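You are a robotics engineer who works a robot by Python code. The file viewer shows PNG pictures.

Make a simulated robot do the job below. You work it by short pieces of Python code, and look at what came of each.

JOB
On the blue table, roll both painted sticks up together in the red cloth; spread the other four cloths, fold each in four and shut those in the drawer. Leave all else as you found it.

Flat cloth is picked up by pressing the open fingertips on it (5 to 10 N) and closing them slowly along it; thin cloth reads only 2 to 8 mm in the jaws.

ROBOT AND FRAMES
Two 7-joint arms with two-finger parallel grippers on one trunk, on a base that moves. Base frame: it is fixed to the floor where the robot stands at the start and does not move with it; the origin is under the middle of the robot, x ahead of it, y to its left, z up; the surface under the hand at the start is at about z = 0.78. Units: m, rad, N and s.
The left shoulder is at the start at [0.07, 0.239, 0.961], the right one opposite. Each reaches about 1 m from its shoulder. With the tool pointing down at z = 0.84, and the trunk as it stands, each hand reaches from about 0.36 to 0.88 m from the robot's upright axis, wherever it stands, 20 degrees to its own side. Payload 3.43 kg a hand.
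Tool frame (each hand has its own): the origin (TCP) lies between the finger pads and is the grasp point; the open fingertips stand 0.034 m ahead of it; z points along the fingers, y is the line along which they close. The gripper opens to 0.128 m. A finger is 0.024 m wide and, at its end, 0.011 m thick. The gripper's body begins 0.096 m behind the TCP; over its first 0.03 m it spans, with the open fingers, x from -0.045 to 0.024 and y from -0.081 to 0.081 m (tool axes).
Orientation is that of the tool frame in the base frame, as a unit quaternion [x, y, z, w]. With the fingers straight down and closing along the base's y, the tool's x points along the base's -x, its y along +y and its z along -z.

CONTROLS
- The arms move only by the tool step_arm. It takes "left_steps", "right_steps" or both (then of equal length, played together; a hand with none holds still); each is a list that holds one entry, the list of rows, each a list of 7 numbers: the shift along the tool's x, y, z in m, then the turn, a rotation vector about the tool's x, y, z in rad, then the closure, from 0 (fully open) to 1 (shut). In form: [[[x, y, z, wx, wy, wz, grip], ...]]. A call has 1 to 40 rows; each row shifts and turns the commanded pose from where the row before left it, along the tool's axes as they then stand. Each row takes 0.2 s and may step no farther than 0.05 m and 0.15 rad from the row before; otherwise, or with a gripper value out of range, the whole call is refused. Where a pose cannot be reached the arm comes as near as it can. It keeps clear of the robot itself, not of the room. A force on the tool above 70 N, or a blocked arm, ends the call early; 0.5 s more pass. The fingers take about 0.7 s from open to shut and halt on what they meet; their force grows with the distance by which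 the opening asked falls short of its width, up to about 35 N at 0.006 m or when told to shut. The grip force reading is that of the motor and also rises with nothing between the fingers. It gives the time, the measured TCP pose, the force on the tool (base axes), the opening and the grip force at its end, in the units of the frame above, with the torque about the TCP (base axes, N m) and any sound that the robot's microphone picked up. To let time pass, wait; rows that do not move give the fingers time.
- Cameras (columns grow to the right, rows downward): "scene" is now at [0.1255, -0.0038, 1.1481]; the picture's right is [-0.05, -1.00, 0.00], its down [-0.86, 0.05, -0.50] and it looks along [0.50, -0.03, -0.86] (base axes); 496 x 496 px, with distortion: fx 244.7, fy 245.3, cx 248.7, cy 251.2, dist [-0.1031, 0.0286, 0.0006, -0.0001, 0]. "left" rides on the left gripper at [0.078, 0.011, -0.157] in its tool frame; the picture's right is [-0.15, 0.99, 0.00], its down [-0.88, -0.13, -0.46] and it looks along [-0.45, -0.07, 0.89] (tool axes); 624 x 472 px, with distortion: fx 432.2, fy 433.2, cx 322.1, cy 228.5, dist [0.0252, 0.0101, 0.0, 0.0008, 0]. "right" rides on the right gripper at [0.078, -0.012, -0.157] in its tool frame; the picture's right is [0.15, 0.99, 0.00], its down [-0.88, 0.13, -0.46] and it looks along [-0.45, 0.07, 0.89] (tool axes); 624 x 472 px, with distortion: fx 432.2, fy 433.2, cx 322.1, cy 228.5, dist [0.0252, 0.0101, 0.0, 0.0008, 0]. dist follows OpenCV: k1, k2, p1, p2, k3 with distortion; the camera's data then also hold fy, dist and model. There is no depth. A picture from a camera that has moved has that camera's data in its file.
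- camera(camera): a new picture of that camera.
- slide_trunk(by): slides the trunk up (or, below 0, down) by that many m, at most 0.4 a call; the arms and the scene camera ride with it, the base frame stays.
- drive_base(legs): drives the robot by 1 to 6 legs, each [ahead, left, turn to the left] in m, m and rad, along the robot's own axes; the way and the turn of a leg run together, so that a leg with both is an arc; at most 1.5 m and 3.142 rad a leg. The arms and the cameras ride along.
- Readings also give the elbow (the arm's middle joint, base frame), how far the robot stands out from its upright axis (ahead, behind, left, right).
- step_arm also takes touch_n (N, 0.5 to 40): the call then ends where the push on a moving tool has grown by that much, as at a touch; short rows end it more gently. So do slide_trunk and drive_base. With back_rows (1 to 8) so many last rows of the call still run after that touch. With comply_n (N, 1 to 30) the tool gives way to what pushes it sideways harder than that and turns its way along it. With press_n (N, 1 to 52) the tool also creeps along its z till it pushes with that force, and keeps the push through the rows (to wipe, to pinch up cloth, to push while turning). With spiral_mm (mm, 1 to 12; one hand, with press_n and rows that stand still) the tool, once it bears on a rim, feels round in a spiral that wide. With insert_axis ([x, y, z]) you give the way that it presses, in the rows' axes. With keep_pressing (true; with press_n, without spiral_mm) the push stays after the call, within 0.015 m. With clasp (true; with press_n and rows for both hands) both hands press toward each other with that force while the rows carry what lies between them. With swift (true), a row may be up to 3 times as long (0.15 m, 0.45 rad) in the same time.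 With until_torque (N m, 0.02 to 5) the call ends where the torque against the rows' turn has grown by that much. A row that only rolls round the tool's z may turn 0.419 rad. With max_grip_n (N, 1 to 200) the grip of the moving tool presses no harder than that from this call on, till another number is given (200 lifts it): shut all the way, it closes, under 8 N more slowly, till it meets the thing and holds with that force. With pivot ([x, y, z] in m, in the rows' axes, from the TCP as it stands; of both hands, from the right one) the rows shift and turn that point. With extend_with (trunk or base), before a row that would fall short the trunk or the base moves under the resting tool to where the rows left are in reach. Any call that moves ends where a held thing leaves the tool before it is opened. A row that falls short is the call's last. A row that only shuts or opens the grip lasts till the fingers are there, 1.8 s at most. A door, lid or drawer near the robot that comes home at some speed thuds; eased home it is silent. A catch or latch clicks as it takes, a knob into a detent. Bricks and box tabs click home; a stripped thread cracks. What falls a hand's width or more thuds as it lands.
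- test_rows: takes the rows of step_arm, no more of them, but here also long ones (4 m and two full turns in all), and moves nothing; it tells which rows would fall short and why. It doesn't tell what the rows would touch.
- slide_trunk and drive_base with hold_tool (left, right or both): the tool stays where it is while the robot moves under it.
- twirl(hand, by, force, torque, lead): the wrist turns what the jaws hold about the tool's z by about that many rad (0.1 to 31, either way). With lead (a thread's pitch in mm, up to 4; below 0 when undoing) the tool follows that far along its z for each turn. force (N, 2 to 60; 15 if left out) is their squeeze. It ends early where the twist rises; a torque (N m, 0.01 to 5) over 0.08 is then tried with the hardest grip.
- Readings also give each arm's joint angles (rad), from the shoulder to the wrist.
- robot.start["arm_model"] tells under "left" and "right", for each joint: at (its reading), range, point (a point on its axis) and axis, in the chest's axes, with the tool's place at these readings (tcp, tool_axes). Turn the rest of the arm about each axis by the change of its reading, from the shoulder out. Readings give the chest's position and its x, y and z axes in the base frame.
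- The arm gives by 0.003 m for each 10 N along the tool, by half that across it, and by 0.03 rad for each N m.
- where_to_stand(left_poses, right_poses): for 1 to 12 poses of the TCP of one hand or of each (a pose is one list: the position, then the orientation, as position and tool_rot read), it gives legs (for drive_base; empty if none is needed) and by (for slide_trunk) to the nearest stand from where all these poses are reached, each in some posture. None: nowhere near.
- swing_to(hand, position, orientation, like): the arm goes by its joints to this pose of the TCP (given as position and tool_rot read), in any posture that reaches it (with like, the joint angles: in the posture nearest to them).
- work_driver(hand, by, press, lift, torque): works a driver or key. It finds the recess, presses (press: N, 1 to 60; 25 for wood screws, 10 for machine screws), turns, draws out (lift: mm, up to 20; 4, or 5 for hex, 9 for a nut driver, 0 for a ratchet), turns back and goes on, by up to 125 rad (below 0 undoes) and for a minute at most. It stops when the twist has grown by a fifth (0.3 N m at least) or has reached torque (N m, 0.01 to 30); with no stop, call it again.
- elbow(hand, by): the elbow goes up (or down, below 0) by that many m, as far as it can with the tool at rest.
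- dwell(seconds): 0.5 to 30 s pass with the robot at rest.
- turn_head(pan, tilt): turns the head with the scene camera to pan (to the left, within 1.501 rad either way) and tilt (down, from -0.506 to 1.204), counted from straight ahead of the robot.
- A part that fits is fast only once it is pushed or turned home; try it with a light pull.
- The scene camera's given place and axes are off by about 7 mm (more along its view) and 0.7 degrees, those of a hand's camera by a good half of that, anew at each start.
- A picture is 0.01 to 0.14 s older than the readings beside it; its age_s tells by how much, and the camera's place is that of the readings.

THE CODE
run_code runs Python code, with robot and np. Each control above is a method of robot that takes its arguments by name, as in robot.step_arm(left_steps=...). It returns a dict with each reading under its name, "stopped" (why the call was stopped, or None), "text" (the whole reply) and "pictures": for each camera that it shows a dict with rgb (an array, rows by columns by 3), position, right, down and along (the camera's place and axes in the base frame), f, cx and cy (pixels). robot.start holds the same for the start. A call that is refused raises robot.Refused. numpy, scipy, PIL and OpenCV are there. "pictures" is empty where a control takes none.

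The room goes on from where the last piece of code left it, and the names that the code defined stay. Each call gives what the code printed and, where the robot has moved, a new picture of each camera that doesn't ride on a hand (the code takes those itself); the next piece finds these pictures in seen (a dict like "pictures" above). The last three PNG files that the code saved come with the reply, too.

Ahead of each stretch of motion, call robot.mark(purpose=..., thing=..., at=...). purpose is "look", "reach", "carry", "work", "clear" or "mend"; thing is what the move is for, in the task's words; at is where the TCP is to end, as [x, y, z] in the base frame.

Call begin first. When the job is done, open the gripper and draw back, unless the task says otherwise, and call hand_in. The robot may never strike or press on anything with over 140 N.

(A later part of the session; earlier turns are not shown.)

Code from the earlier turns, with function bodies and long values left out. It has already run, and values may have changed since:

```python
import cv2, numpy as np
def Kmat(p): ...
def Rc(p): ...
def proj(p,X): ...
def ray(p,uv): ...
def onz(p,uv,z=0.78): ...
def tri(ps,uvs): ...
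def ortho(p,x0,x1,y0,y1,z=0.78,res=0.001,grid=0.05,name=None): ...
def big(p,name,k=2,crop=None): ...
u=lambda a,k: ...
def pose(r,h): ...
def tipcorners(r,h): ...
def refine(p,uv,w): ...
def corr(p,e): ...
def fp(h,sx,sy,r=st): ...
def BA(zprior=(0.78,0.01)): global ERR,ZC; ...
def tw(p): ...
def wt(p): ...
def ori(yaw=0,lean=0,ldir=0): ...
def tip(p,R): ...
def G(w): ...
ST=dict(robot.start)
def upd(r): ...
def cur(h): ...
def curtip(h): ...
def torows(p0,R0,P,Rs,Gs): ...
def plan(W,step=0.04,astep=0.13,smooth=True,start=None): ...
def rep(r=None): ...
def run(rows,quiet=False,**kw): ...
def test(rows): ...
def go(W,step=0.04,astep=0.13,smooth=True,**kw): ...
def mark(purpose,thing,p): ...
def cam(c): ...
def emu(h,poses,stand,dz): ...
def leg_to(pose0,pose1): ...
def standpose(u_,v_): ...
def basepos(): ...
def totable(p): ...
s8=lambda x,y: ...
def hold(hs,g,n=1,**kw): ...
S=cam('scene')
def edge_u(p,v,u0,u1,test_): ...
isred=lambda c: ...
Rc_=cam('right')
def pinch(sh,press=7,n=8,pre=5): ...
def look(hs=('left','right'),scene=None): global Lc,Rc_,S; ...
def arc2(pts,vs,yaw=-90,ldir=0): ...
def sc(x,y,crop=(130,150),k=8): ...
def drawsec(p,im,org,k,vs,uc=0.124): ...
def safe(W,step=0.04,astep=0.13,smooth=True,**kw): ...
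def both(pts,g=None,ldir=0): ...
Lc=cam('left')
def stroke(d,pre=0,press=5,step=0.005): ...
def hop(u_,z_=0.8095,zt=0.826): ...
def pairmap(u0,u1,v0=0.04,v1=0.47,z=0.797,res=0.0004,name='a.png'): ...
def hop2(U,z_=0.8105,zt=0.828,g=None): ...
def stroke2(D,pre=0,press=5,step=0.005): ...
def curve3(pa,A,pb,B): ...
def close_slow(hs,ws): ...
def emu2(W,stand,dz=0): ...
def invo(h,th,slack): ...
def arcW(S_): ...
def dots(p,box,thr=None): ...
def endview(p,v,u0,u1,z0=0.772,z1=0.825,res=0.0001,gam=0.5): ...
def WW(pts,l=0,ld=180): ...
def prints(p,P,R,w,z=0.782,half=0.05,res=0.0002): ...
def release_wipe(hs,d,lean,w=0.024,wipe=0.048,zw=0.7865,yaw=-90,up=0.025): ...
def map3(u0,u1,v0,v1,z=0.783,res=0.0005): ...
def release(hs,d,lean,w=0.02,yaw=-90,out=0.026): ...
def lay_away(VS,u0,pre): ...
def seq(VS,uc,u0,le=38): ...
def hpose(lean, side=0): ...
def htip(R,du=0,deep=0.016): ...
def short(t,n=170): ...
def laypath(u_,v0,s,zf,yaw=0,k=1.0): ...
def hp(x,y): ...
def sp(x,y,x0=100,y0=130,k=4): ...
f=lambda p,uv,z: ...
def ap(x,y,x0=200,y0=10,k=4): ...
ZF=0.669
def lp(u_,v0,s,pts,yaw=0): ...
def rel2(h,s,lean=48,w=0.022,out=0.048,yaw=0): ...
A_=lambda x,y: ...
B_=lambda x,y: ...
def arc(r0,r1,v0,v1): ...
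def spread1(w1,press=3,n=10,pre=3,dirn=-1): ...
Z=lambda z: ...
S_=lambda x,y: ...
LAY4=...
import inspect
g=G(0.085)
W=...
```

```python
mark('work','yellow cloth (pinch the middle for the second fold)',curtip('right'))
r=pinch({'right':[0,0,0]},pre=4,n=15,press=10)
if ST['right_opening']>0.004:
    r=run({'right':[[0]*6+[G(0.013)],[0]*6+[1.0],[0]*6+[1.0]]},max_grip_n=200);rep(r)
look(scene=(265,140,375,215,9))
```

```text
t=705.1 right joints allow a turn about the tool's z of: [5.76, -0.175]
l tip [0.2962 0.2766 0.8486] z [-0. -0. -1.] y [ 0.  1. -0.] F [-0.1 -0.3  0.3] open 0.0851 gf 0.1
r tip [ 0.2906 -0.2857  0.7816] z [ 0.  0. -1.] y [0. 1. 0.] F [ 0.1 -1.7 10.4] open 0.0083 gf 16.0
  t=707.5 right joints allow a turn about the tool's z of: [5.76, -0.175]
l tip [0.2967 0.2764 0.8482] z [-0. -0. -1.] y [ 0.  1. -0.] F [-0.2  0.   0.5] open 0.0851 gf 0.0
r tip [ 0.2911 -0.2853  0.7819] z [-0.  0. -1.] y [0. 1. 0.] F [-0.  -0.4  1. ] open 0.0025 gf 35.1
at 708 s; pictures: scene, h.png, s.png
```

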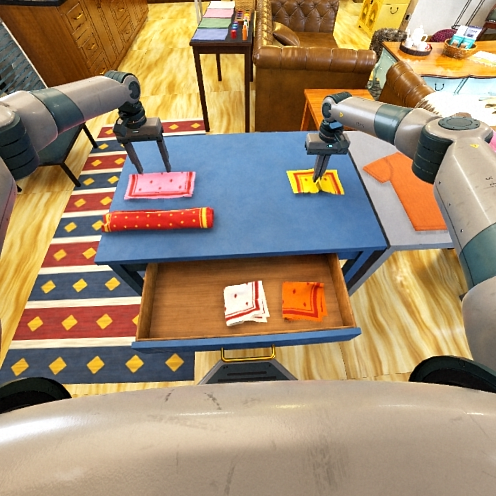

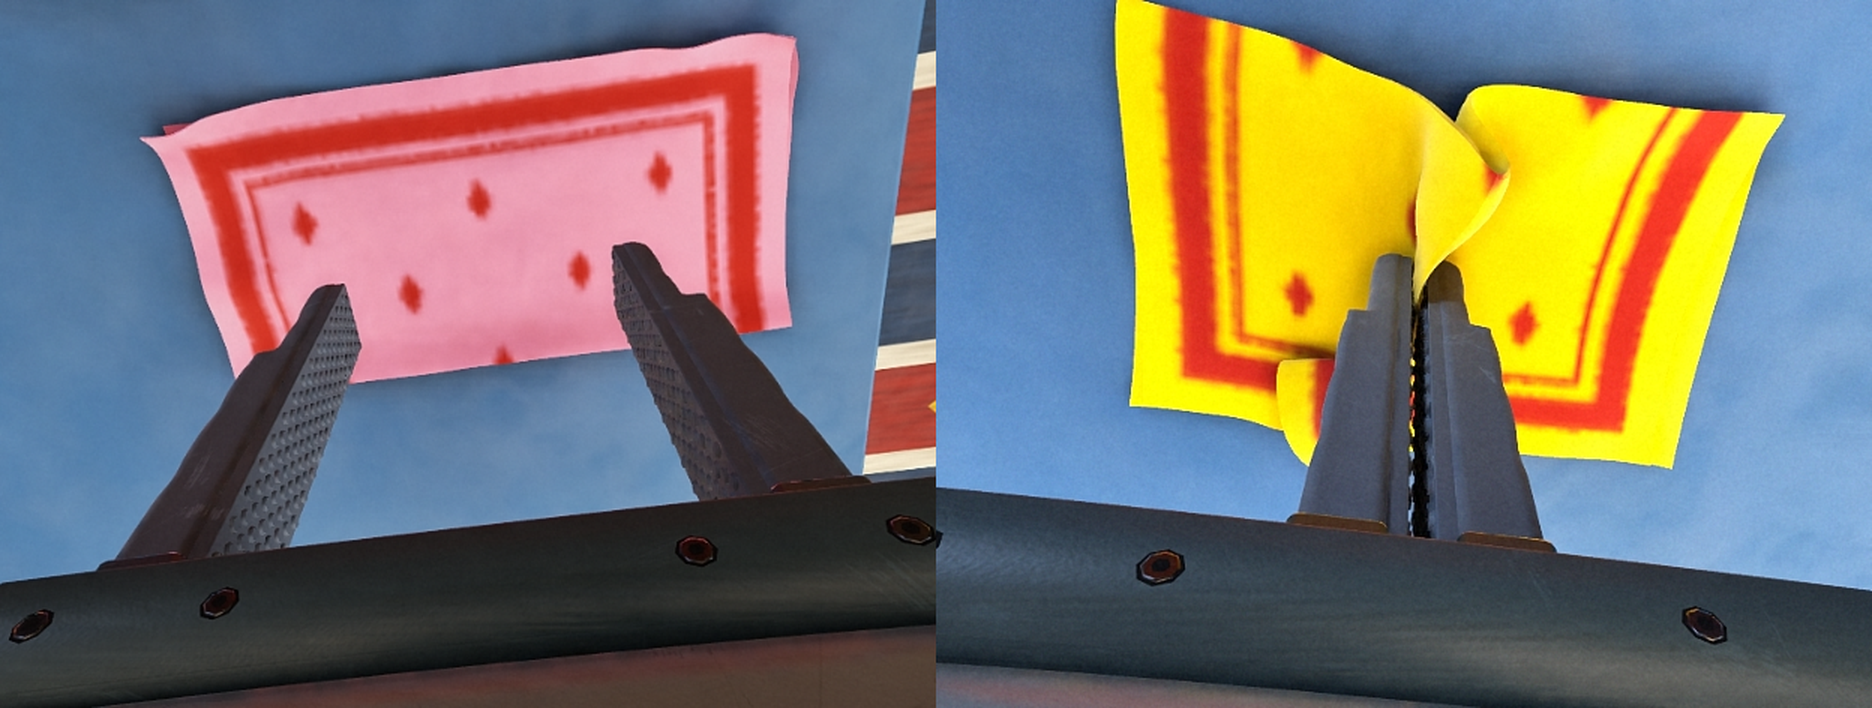

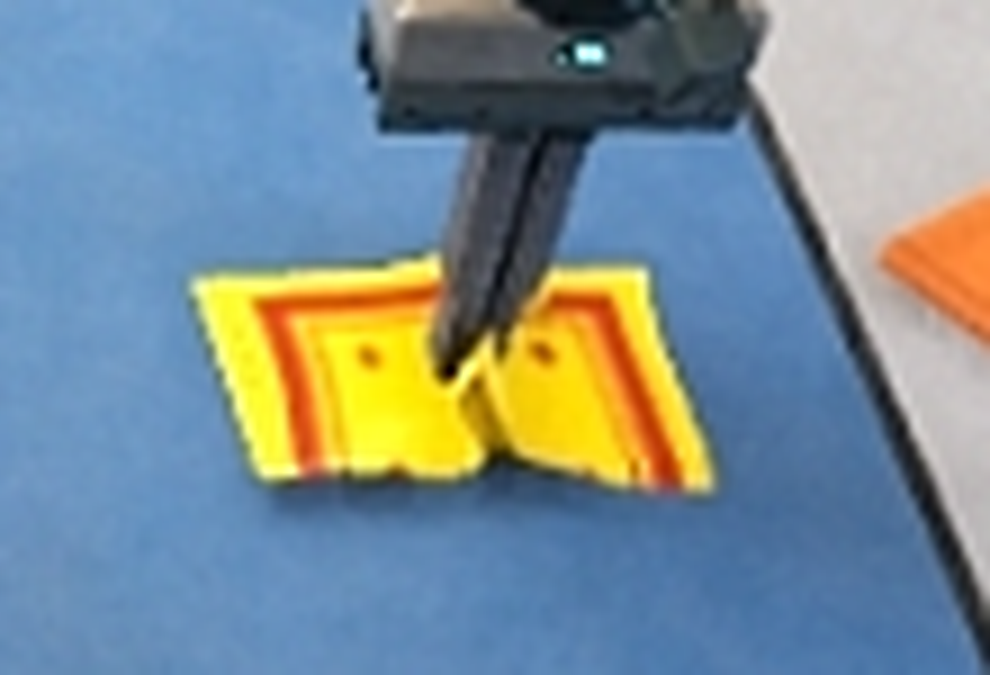

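```python
mark('work','yellow cloth (second fold)',(0.285,-0.2853,0.897))
r=safe({'right':[((0.291,-0.2853,0.825),ori(0),None)]},0.012)
look(scene=(265,130,375,215,9))
```

```text
l tip [0.2968 0.2763 0.8481] z [-0. -0. -1.] y [ 0.  1. -0.] F [-0.2  0.   0.2] open 0.0851 gf 0.1
r tip [ 0.2894 -0.286   0.8192] z [-0.  0. -1.] y [0. 1. 0.] F [ 0.2  0.2 -0.5] open 0.0025 gf 34.6
t=709.2
at 709 s; pictures: scene, h.png, s.png
```

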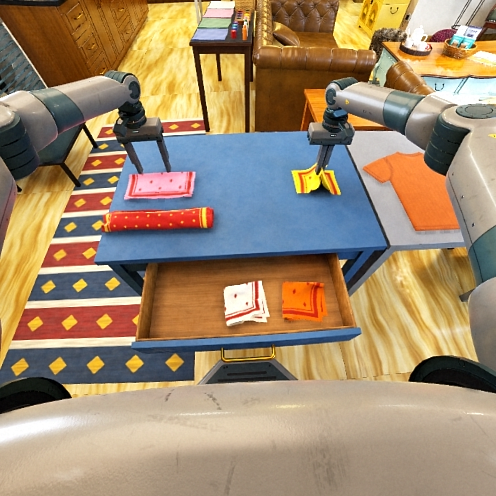

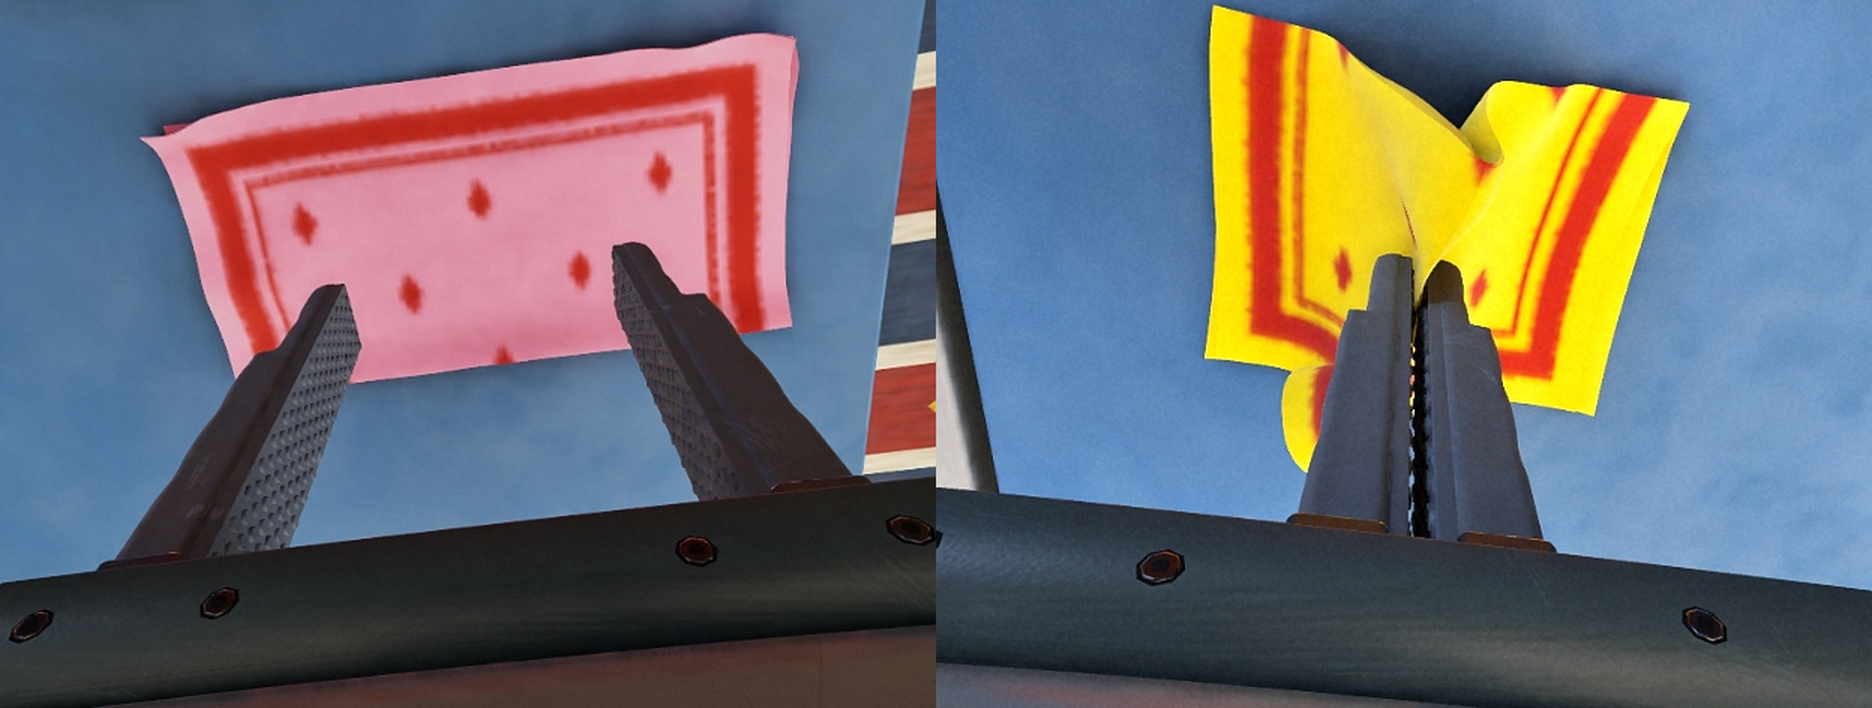

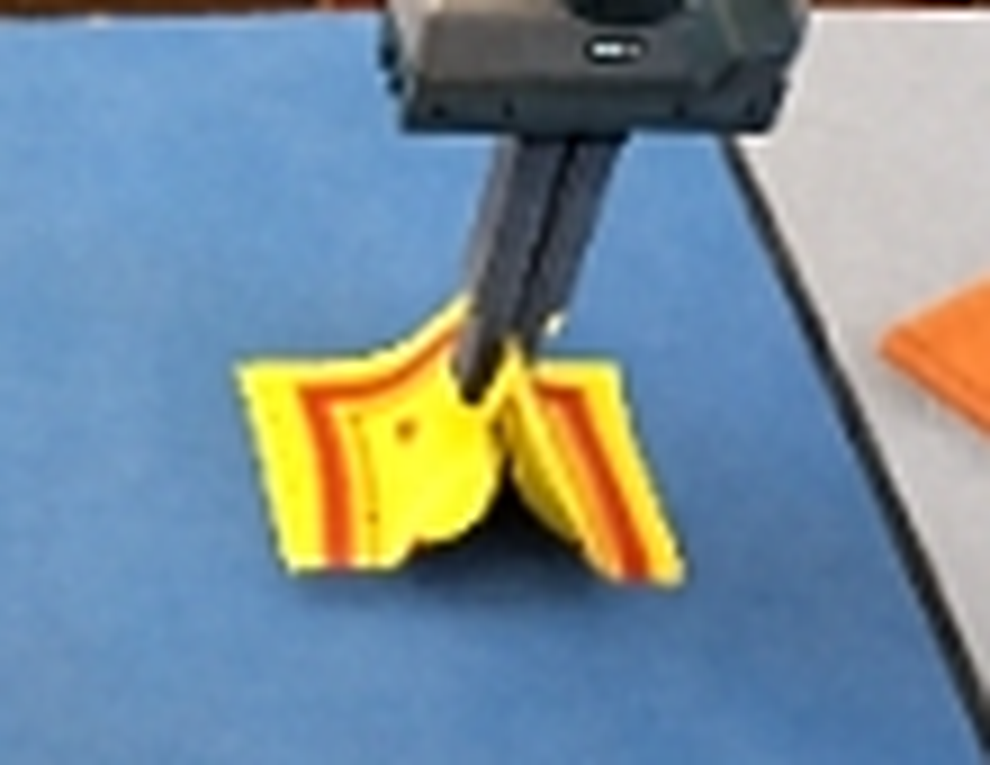

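```python
mark('carry','yellow cloth into the drawer',(-0.112,0.15,0.86))
W={'right':[((0.289,-0.2855,0.875),ori(0),None),((0.278,-0.275,0.897),ori(0),None),((0.24,-0.235,0.905),ori(0),None),((0.03,-0.02,0.905),ori(0),None),((-0.085,0.10,0.90),ori(0),None),((-0.108,0.135,0.88),ori(0),None),((-0.112,0.15,0.86),ori(0),None)]}
r=safe(W,[0.014,0.016,0.024,0.034,0.03,0.02,0.012],0.1)
look(scene=(120,200,260,340,7))
```

```text
l tip [0.2966 0.2772 0.8478] z [-0. -0. -1.] y [ 0.  1. -0.] F [-0.1  0.   0.3] open 0.0851 gf 0.0
r tip [-0.1147  0.1488  0.8563] z [-0. -0. -1.] y [-0.01  1.   -0.  ] F [ 0.7 -0.4  0. ] open 0.0025 gf 35.0
t=716.2
at 716 s; pictures: scene, h.png, s.png
```

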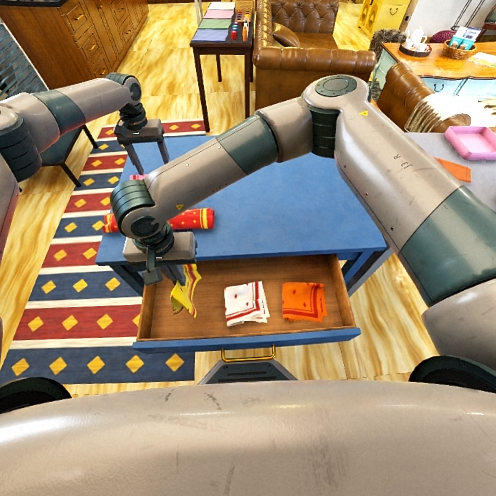

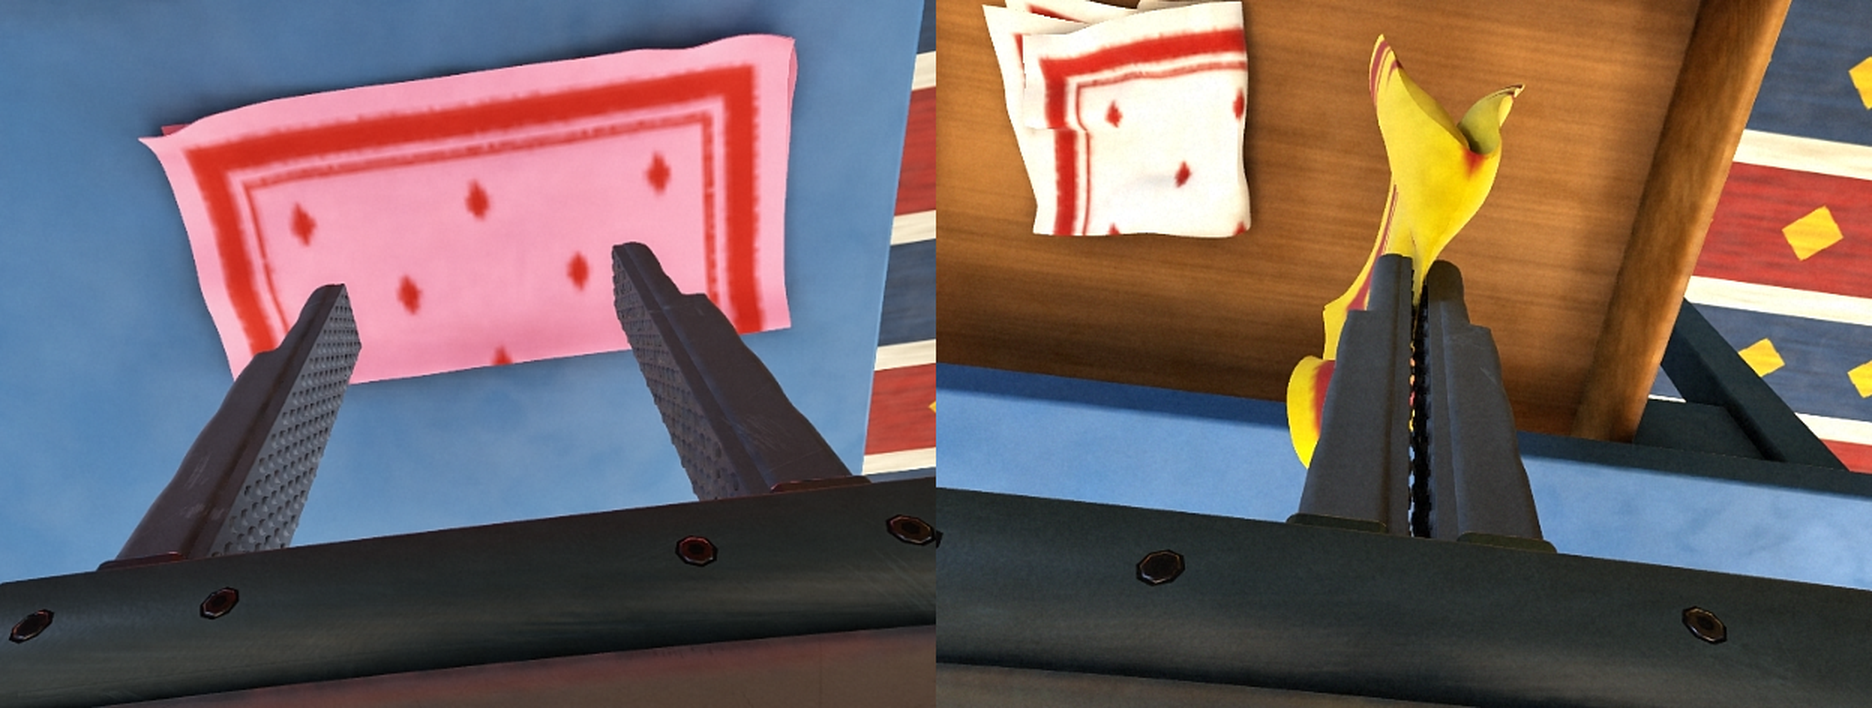

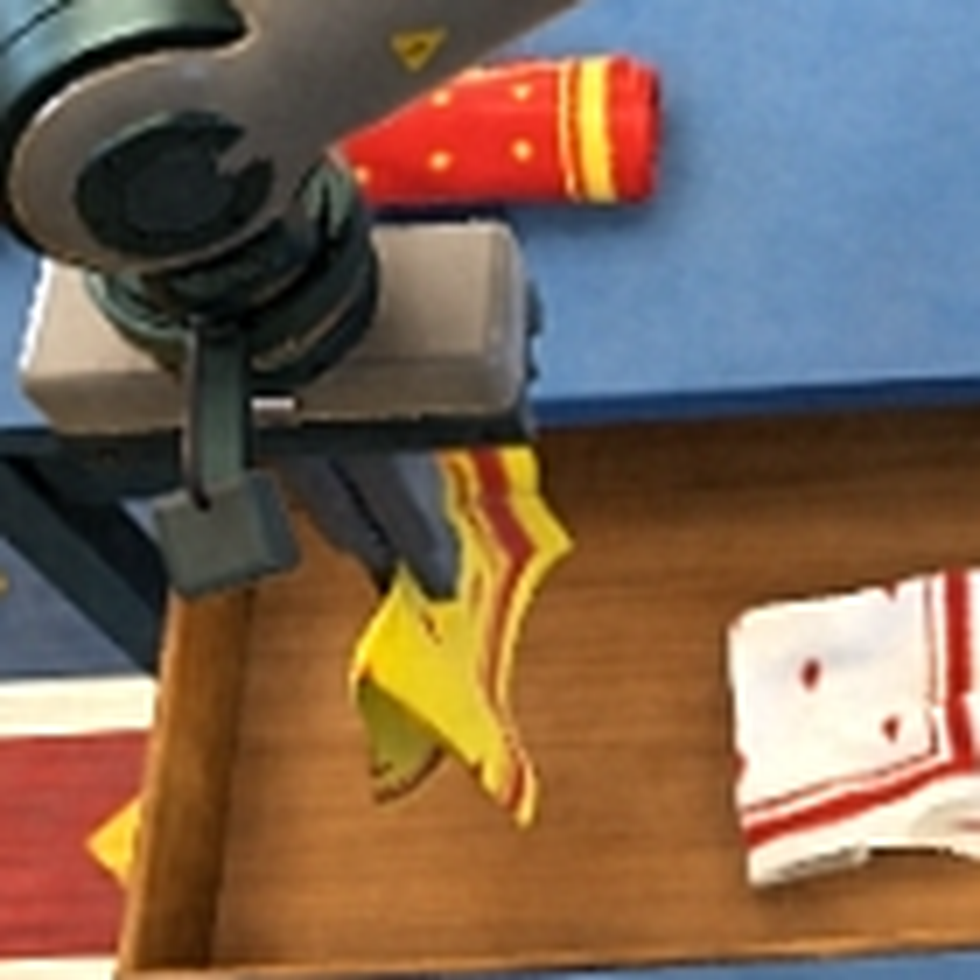

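```python
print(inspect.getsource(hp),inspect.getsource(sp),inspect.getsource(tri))
for n,a,b in (('near -v',(1381,35),(525,827)),('near +v',(1523,87),(378,800)),('far -v',(1324,310),(572,545)),('crease near',(1475,155),(362,665))):
    print(n,tri([Rc_,S],[hp(*a),sp(*b,120,200,7)]))
print(curtip('right'))
big(Rc_,'a.png',4,(200,0,440,330))
```

```text
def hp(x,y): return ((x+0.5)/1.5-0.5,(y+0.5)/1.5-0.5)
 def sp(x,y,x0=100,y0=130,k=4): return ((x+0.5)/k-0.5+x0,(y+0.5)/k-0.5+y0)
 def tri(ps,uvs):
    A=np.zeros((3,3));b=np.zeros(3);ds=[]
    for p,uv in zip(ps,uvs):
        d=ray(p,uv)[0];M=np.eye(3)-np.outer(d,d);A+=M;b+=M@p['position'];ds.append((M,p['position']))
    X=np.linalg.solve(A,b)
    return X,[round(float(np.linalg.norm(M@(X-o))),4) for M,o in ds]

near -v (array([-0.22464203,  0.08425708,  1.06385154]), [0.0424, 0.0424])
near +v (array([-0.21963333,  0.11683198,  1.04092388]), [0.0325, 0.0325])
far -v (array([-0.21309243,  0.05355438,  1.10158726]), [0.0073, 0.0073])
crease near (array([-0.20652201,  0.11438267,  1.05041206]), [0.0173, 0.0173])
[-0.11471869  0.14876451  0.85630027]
at 716 s; pictures: a.png
```

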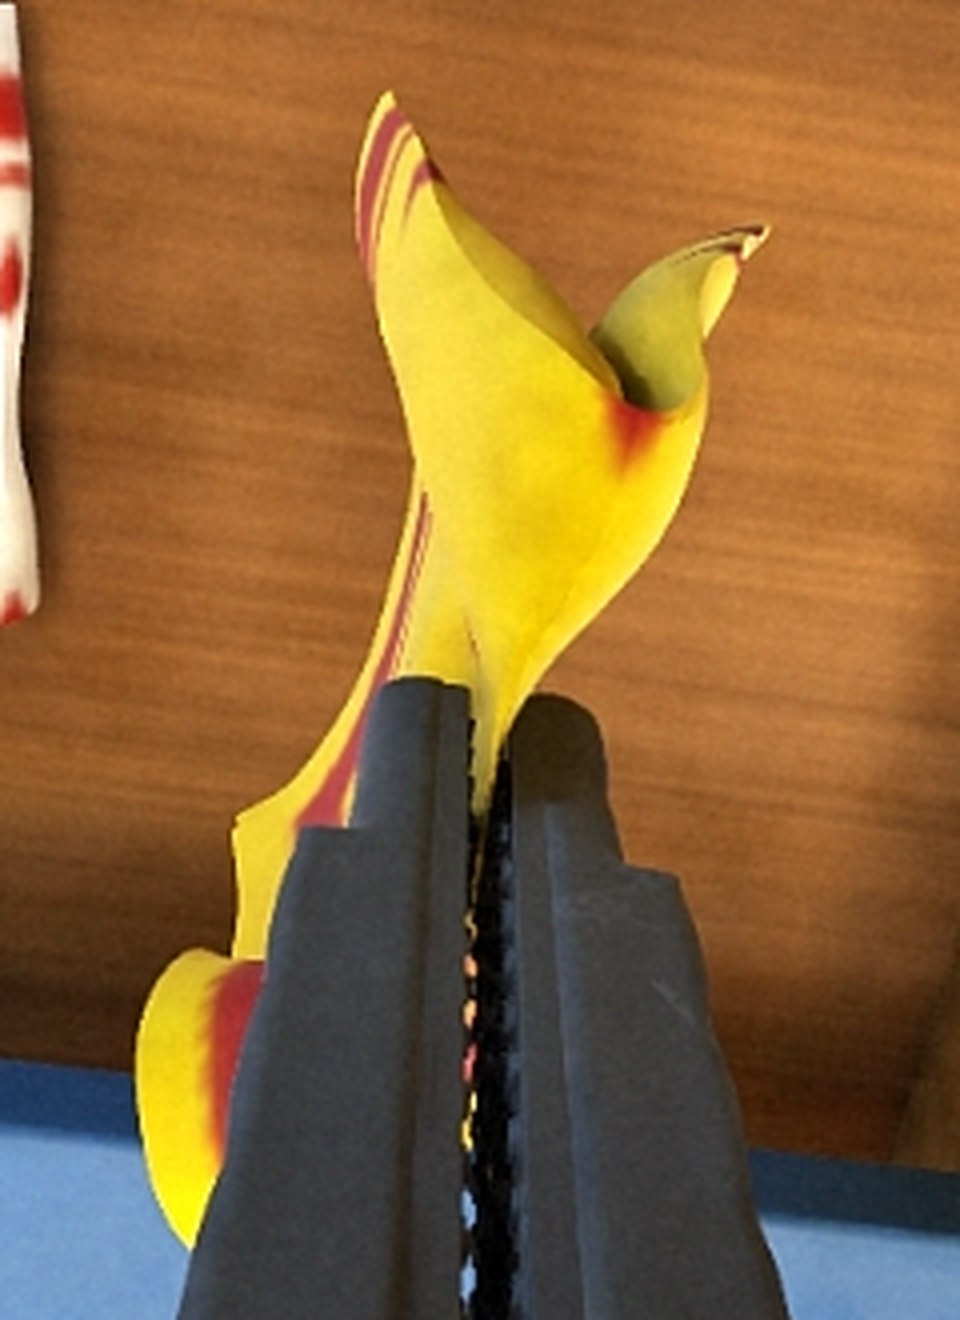

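```python
for n,a,b in (('near -v',(1381,35),(525,827)),('near +v',(1523,87),(378,800)),('far -v',(1324,310),(572,545)),('crease near',(1475,155),(362,665))):
    X,e=tri([Rc_,S],[hp(a[0]-936,a[1]),sp(*b,120,200,7)]);print(n,(X-curtip('right')).round(3),e)
```

```text
near -v [-0.067 -0.023 -0.085] [0.0005, 0.0005]
near +v [-0.057  0.033 -0.078] [0.0004, 0.0004]
far -v [ 0.049 -0.035 -0.086] [0.0009, 0.0009]
crease near [-0.051  0.006  0.043] [0.0007, 0.0007]
at 716 s; pictures: none, as the robot has not moved
```

```python
LY=[(0,0.108,8),(0.010,0.089,14),(0.028,0.081,18),(0.05,0.075,22),(0.072,0.066,26),(0.091,0.054,31),(0.108,0.039,37),(0.121,0.025,43),(0.128,0.016,48)]
pts=lp(-0.112,0.225,-1,LY)
mark('carry','yellow cloth into the drawer',pts[-1][0])
W={'right':[((-0.112,0.20,0.835),ori(0,2,-90),None),((-0.112,0.222,0.80),ori(0,5,-90),None)]+pts[:5]}
r=safe(W,[0.022,0.018,0.012,0.009,0.009,0.009,0.009],0.07)
look(scene=(125,240,275,350,7))
```

```text
l tip [0.2967 0.2773 0.8478] z [-0. -0. -1.] y [ 0.  1. -0.] F [0.  0.  0.4] open 0.0851 gf 0.1
r tip [-0.1113  0.1524  0.7341] z [ 0.    0.44 -0.9 ] y [0.   0.9  0.44] F [ 0.4 -1.4 -1.1] open 0.0025 gf 34.2
t=720.6
at 721 s; pictures: scene, h.png, s.png
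```

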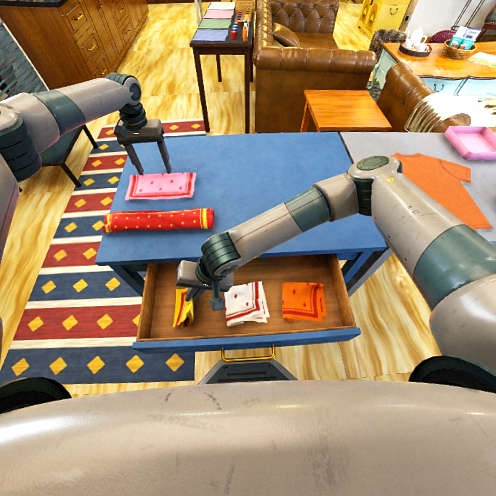

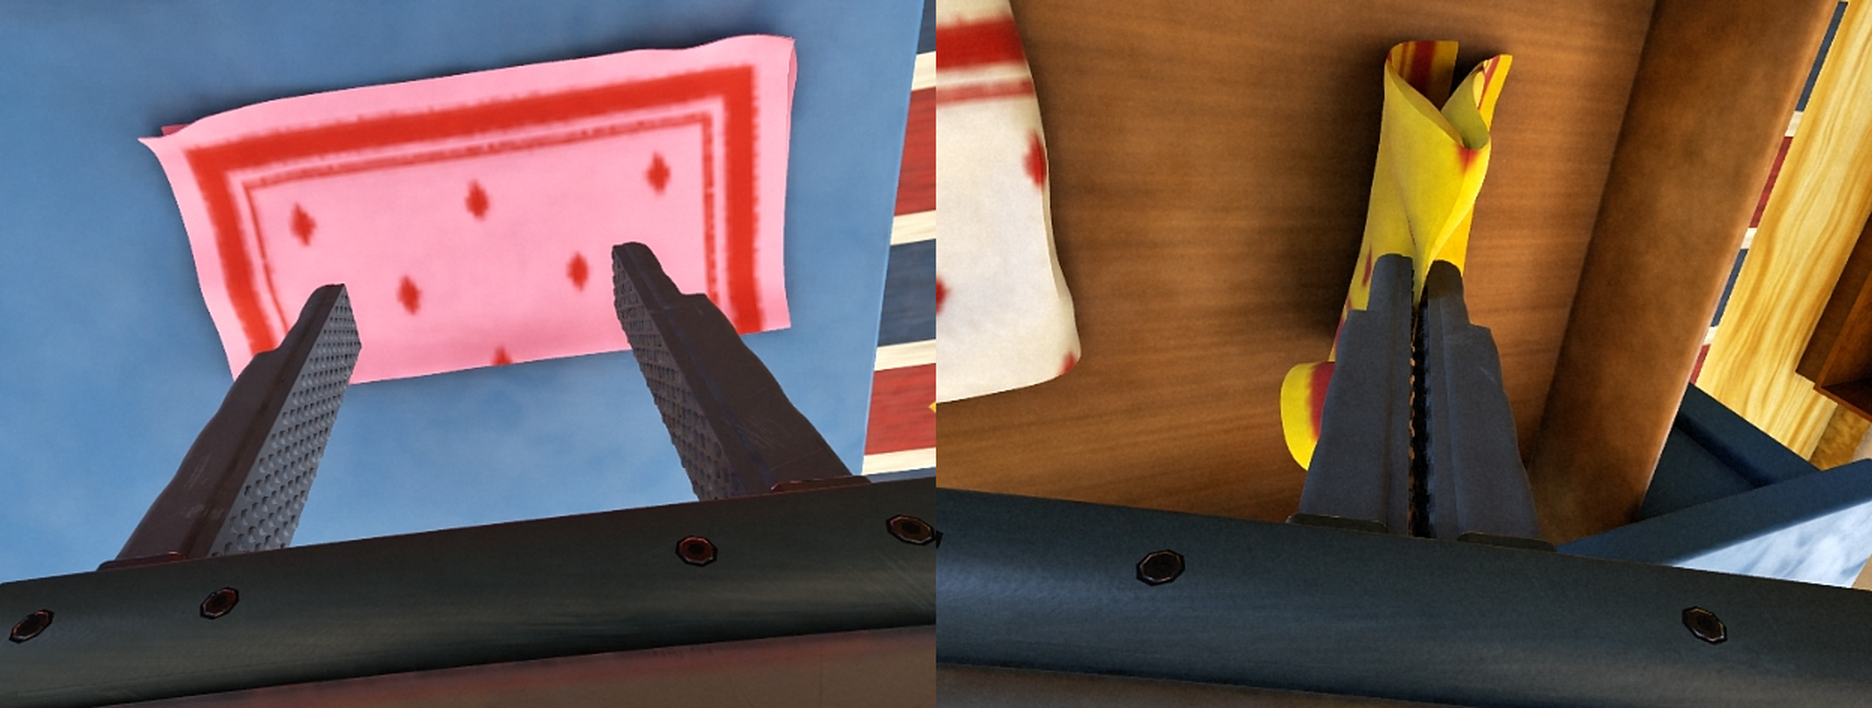

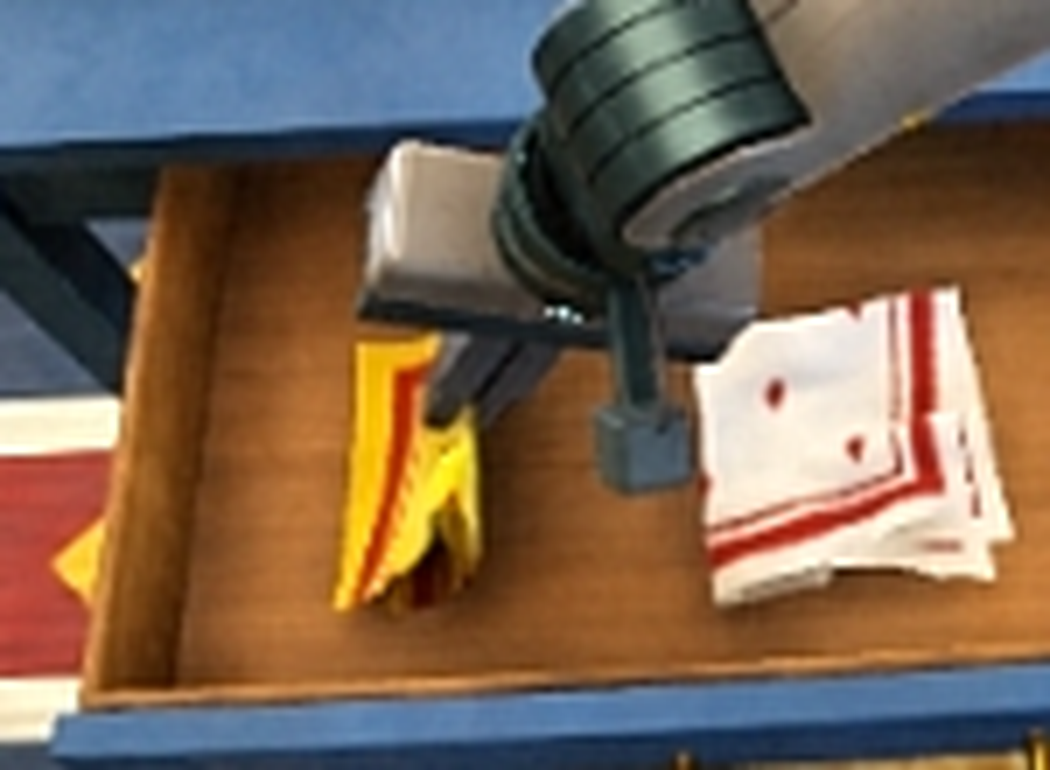

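```python
r=safe({'right':pts[5:]},0.012,0.07)
look(scene=(125,240,275,350,7))
```

```text
l tip [0.2966 0.2766 0.848 ] z [-0. -0. -1.] y [ 0.  1. -0.] F [ 0.3 -0.3  0.6] open 0.0851 gf 0.1
r tip [-0.1108  0.0973  0.6852] z [ 0.    0.74 -0.67] y [-0.    0.67  0.74] F [ 1.5 -1.7 -0.6] open 0.0025 gf 34.8
t=723.7
at 724 s; pictures: scene, h.png, s.png
```

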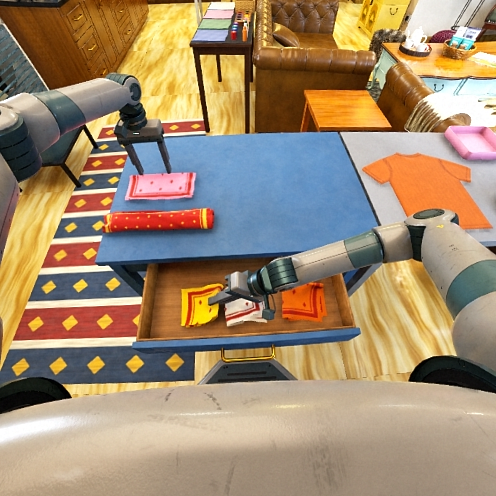

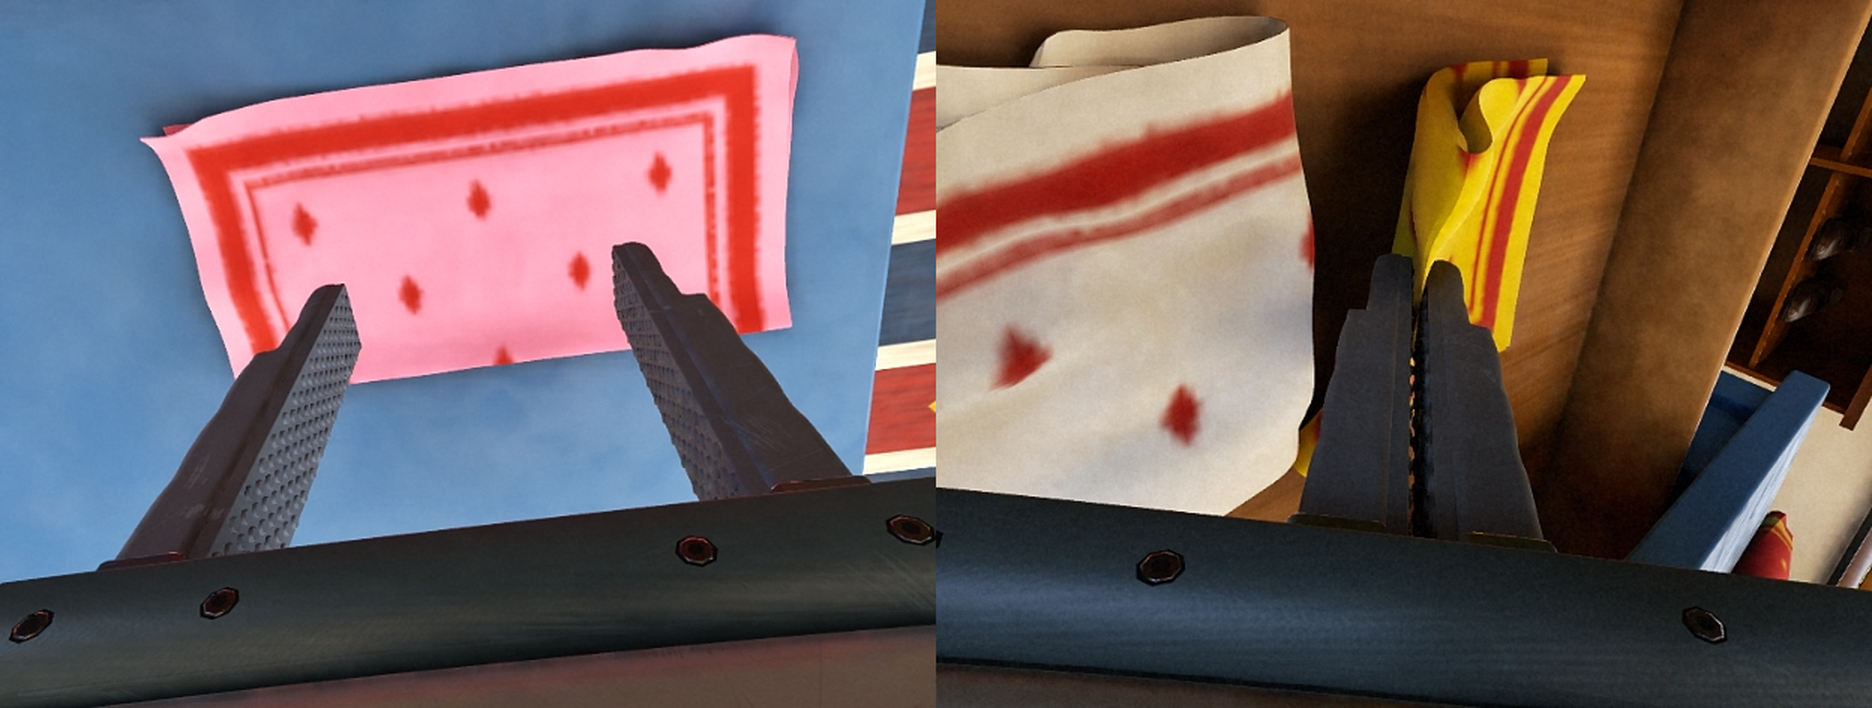

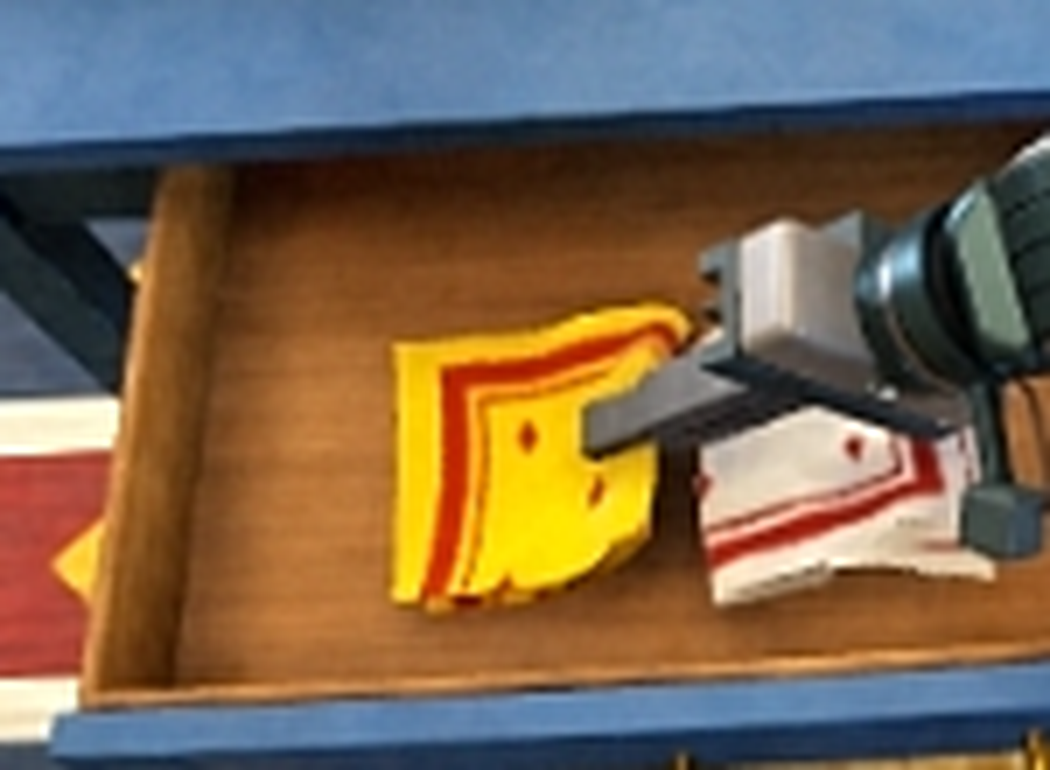

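```python
Wr,st=rel2('right',-1)
o_=Wr[0][0];g_=Wr[0][2]
Wr=[Wr[0],Wr[1],(o_+[0,-0.018,0.003],ori(0,48,-90),g_),(o_+[0,-0.034,0.013],ori(0,48,-90),g_),(o_+[0,-0.052,0.026],ori(0,45,-90),g_),(o_+[0,-0.075,0.06],ori(0,30,-90),g_)]
mark('clear','yellow cloth',Wr[-1][0])
r=safe({'right':Wr},[0.004,0.002,0.01,0.011,0.013,0.02],0.09)
look(scene=(125,240,275,350,7))
```

```text
l tip [0.2967 0.2766 0.848 ] z [-0. -0. -1.] y [ 0.  1. -0.] F [-0.1  0.   0.3] open 0.0851 gf 0.1
r tip [-0.1111  0.0287  0.7522] z [ 0.    0.5  -0.87] y [0.   0.87 0.5 ] F [-0.1 -1.6 -0.4] open 0.0209 gf 0.1
t=727.0
at 727 s; pictures: scene, h.png, s.png
```

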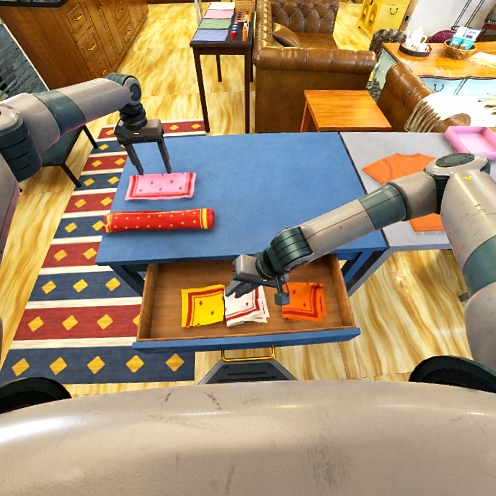

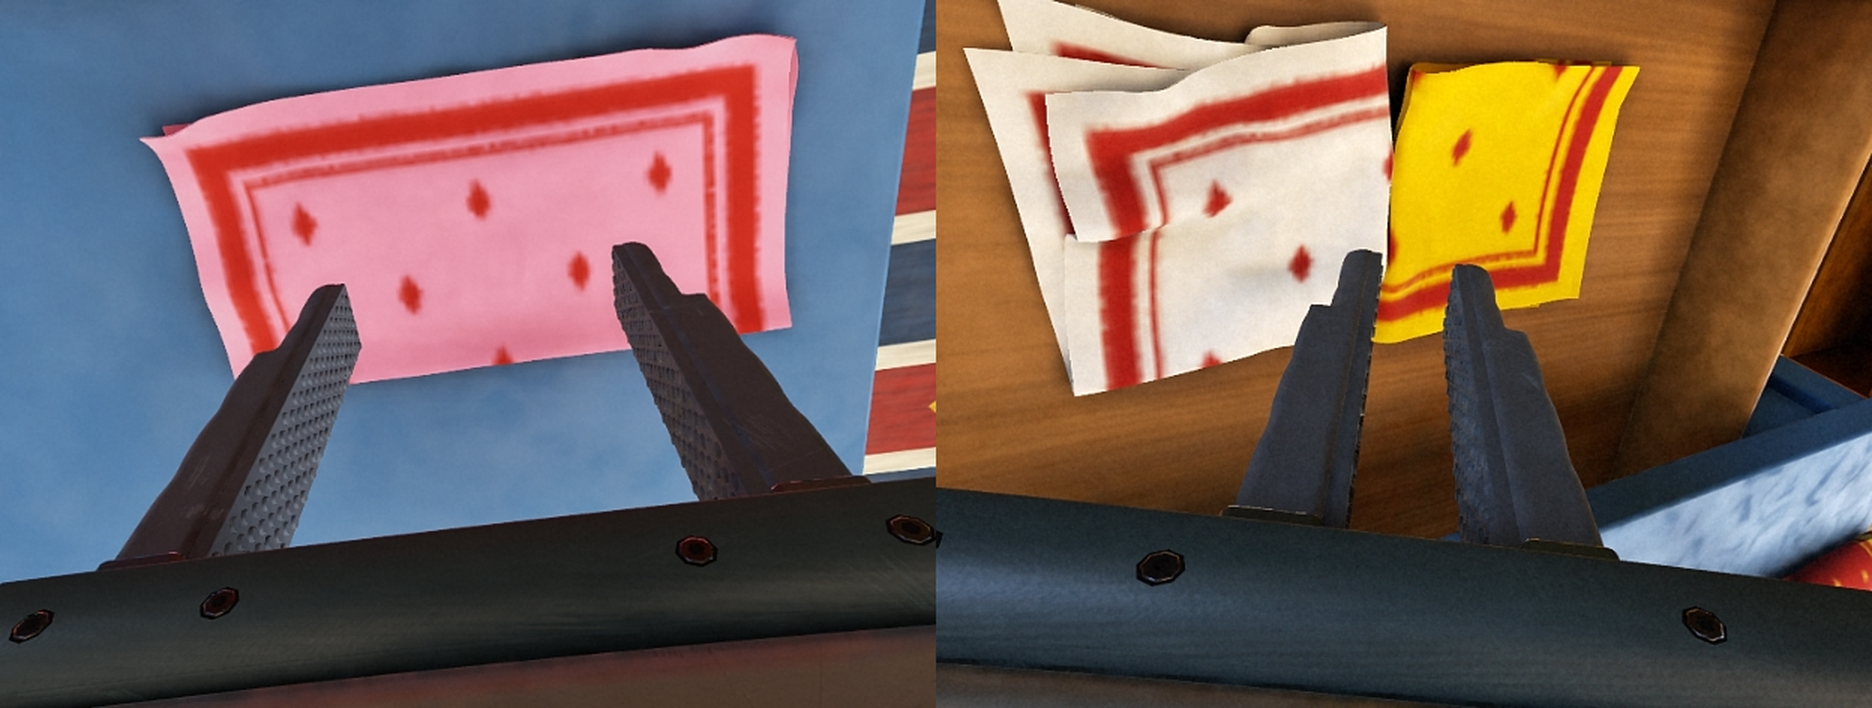

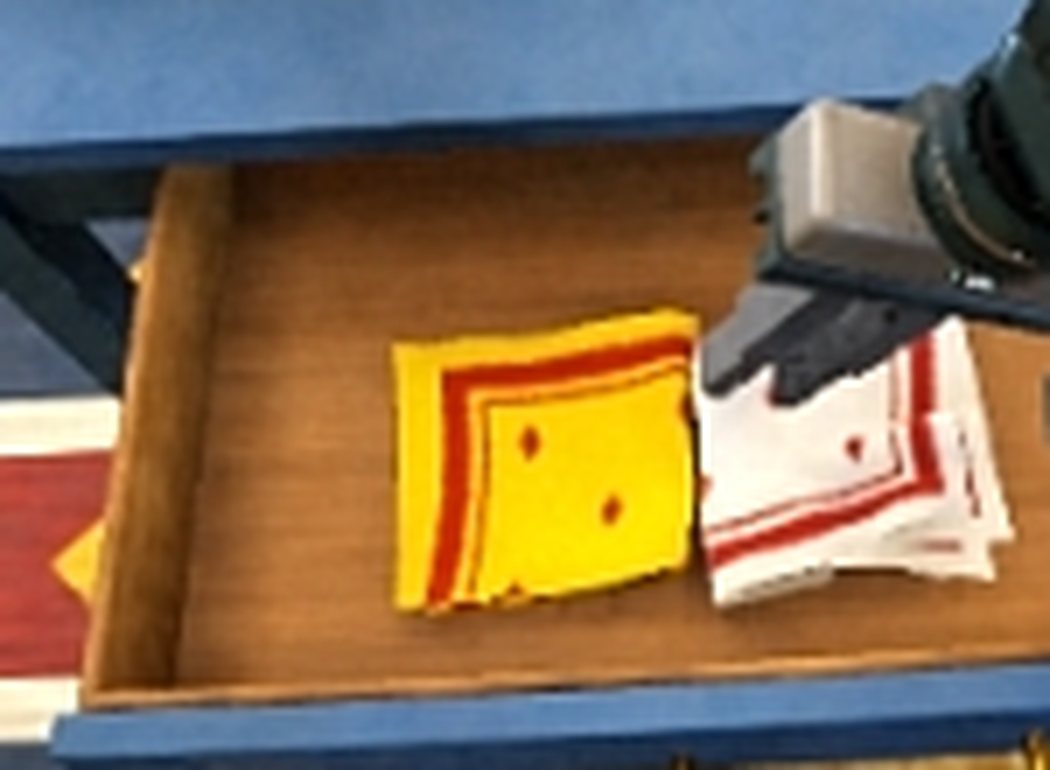

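```python
g=G(0.085)
W={'right':[((-0.11,-0.005,0.80),ori(0,22,-90),G(0.04)),((-0.09,-0.15,0.87),ori(0,9,-90),G(0.09)),((-0.065,-0.28,0.89),ori(0,2,-90),G(0.12)),((-0.06,-0.31,0.89),ori(0),0.0)],
   'left':[((0.2965,0.277,0.838),ori(0),g),((0.296,0.278,0.812),ori(0),g),((0.296,0.278,0.792),ori(0),g),((0.296,0.278,0.7845),ori(0),g)]}
mark('reach','pink cloth',(0.296,0.278,0.7845))
r=safe(W,[0.03,0.04,0.04,0.02],0.12)
if r is not None and not r['stopped'] and np.linalg.norm(curtip('left')-[0.296,0.278,0.7845])<0.004:
    mark('work','pink cloth (pinch the middle for the second fold)',curtip('left'))
    r=pinch({'left':[0,0,0]},pre=4,n=15,press=10)
    if ST['left_opening']>0.004:
        r=run({'left':[[0]*6+[G(0.013)],[0]*6+[1.0],[0]*6+[1.0]]},max_grip_n=200);rep(r)
look(scene=(105,140,215,215,9))
```

```text
l tip [0.2961 0.2783 0.7852] z [-0.    0.01 -1.  ] y [0.   1.   0.01] F [-0.1 -0.2  0.8] open 0.0851 gf 0.1
r tip [-0.0588 -0.311   0.8896] z [-0.  0. -1.] y [-0.  1.  0.] F [-0.1 -0.4 -0.3] open 0.127 gf 0.0
t=731.2
  t=737.8 left joints allow a turn about the tool's z of: [3.316, -2.618] | stopped in row 17 (left hand): the held thing left the tool; the commanded pose is now the measured one
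STOPPED: stopped in row 17 (left hand): the held thing left the tool; the commanded pose is now the measured one
l tip [0.2976 0.2775 0.7818] z [ 0. -0. -1.] y [-0.  1. -0.] F [-0.5 -0.4  1.9] open 0.0092 gf 0.5
r tip [-0.0586 -0.3105  0.8896] z [-0.  0. -1.] y [-0.  1.  0.] F [ 0.4 -0.1  0. ] open 0.127 gf 0.0
  t=739.5 left joints allow a turn about the tool's z of: [3.316, -2.618]
l tip [0.2971 0.2776 0.7818] z [ 0.01 -0.   -1.  ] y [-0.  1. -0.] F [0.7 0.  3.2] open 0.0025 gf 35.2
r tip [-0.0588 -0.3107  0.8896] z [-0.  0. -1.] y [-0.  1.  0.] F [ 0.3 -0.   0. ] open 0.127 gf 0.2
at 740 s; pictures: scene, h.png, s.png
```

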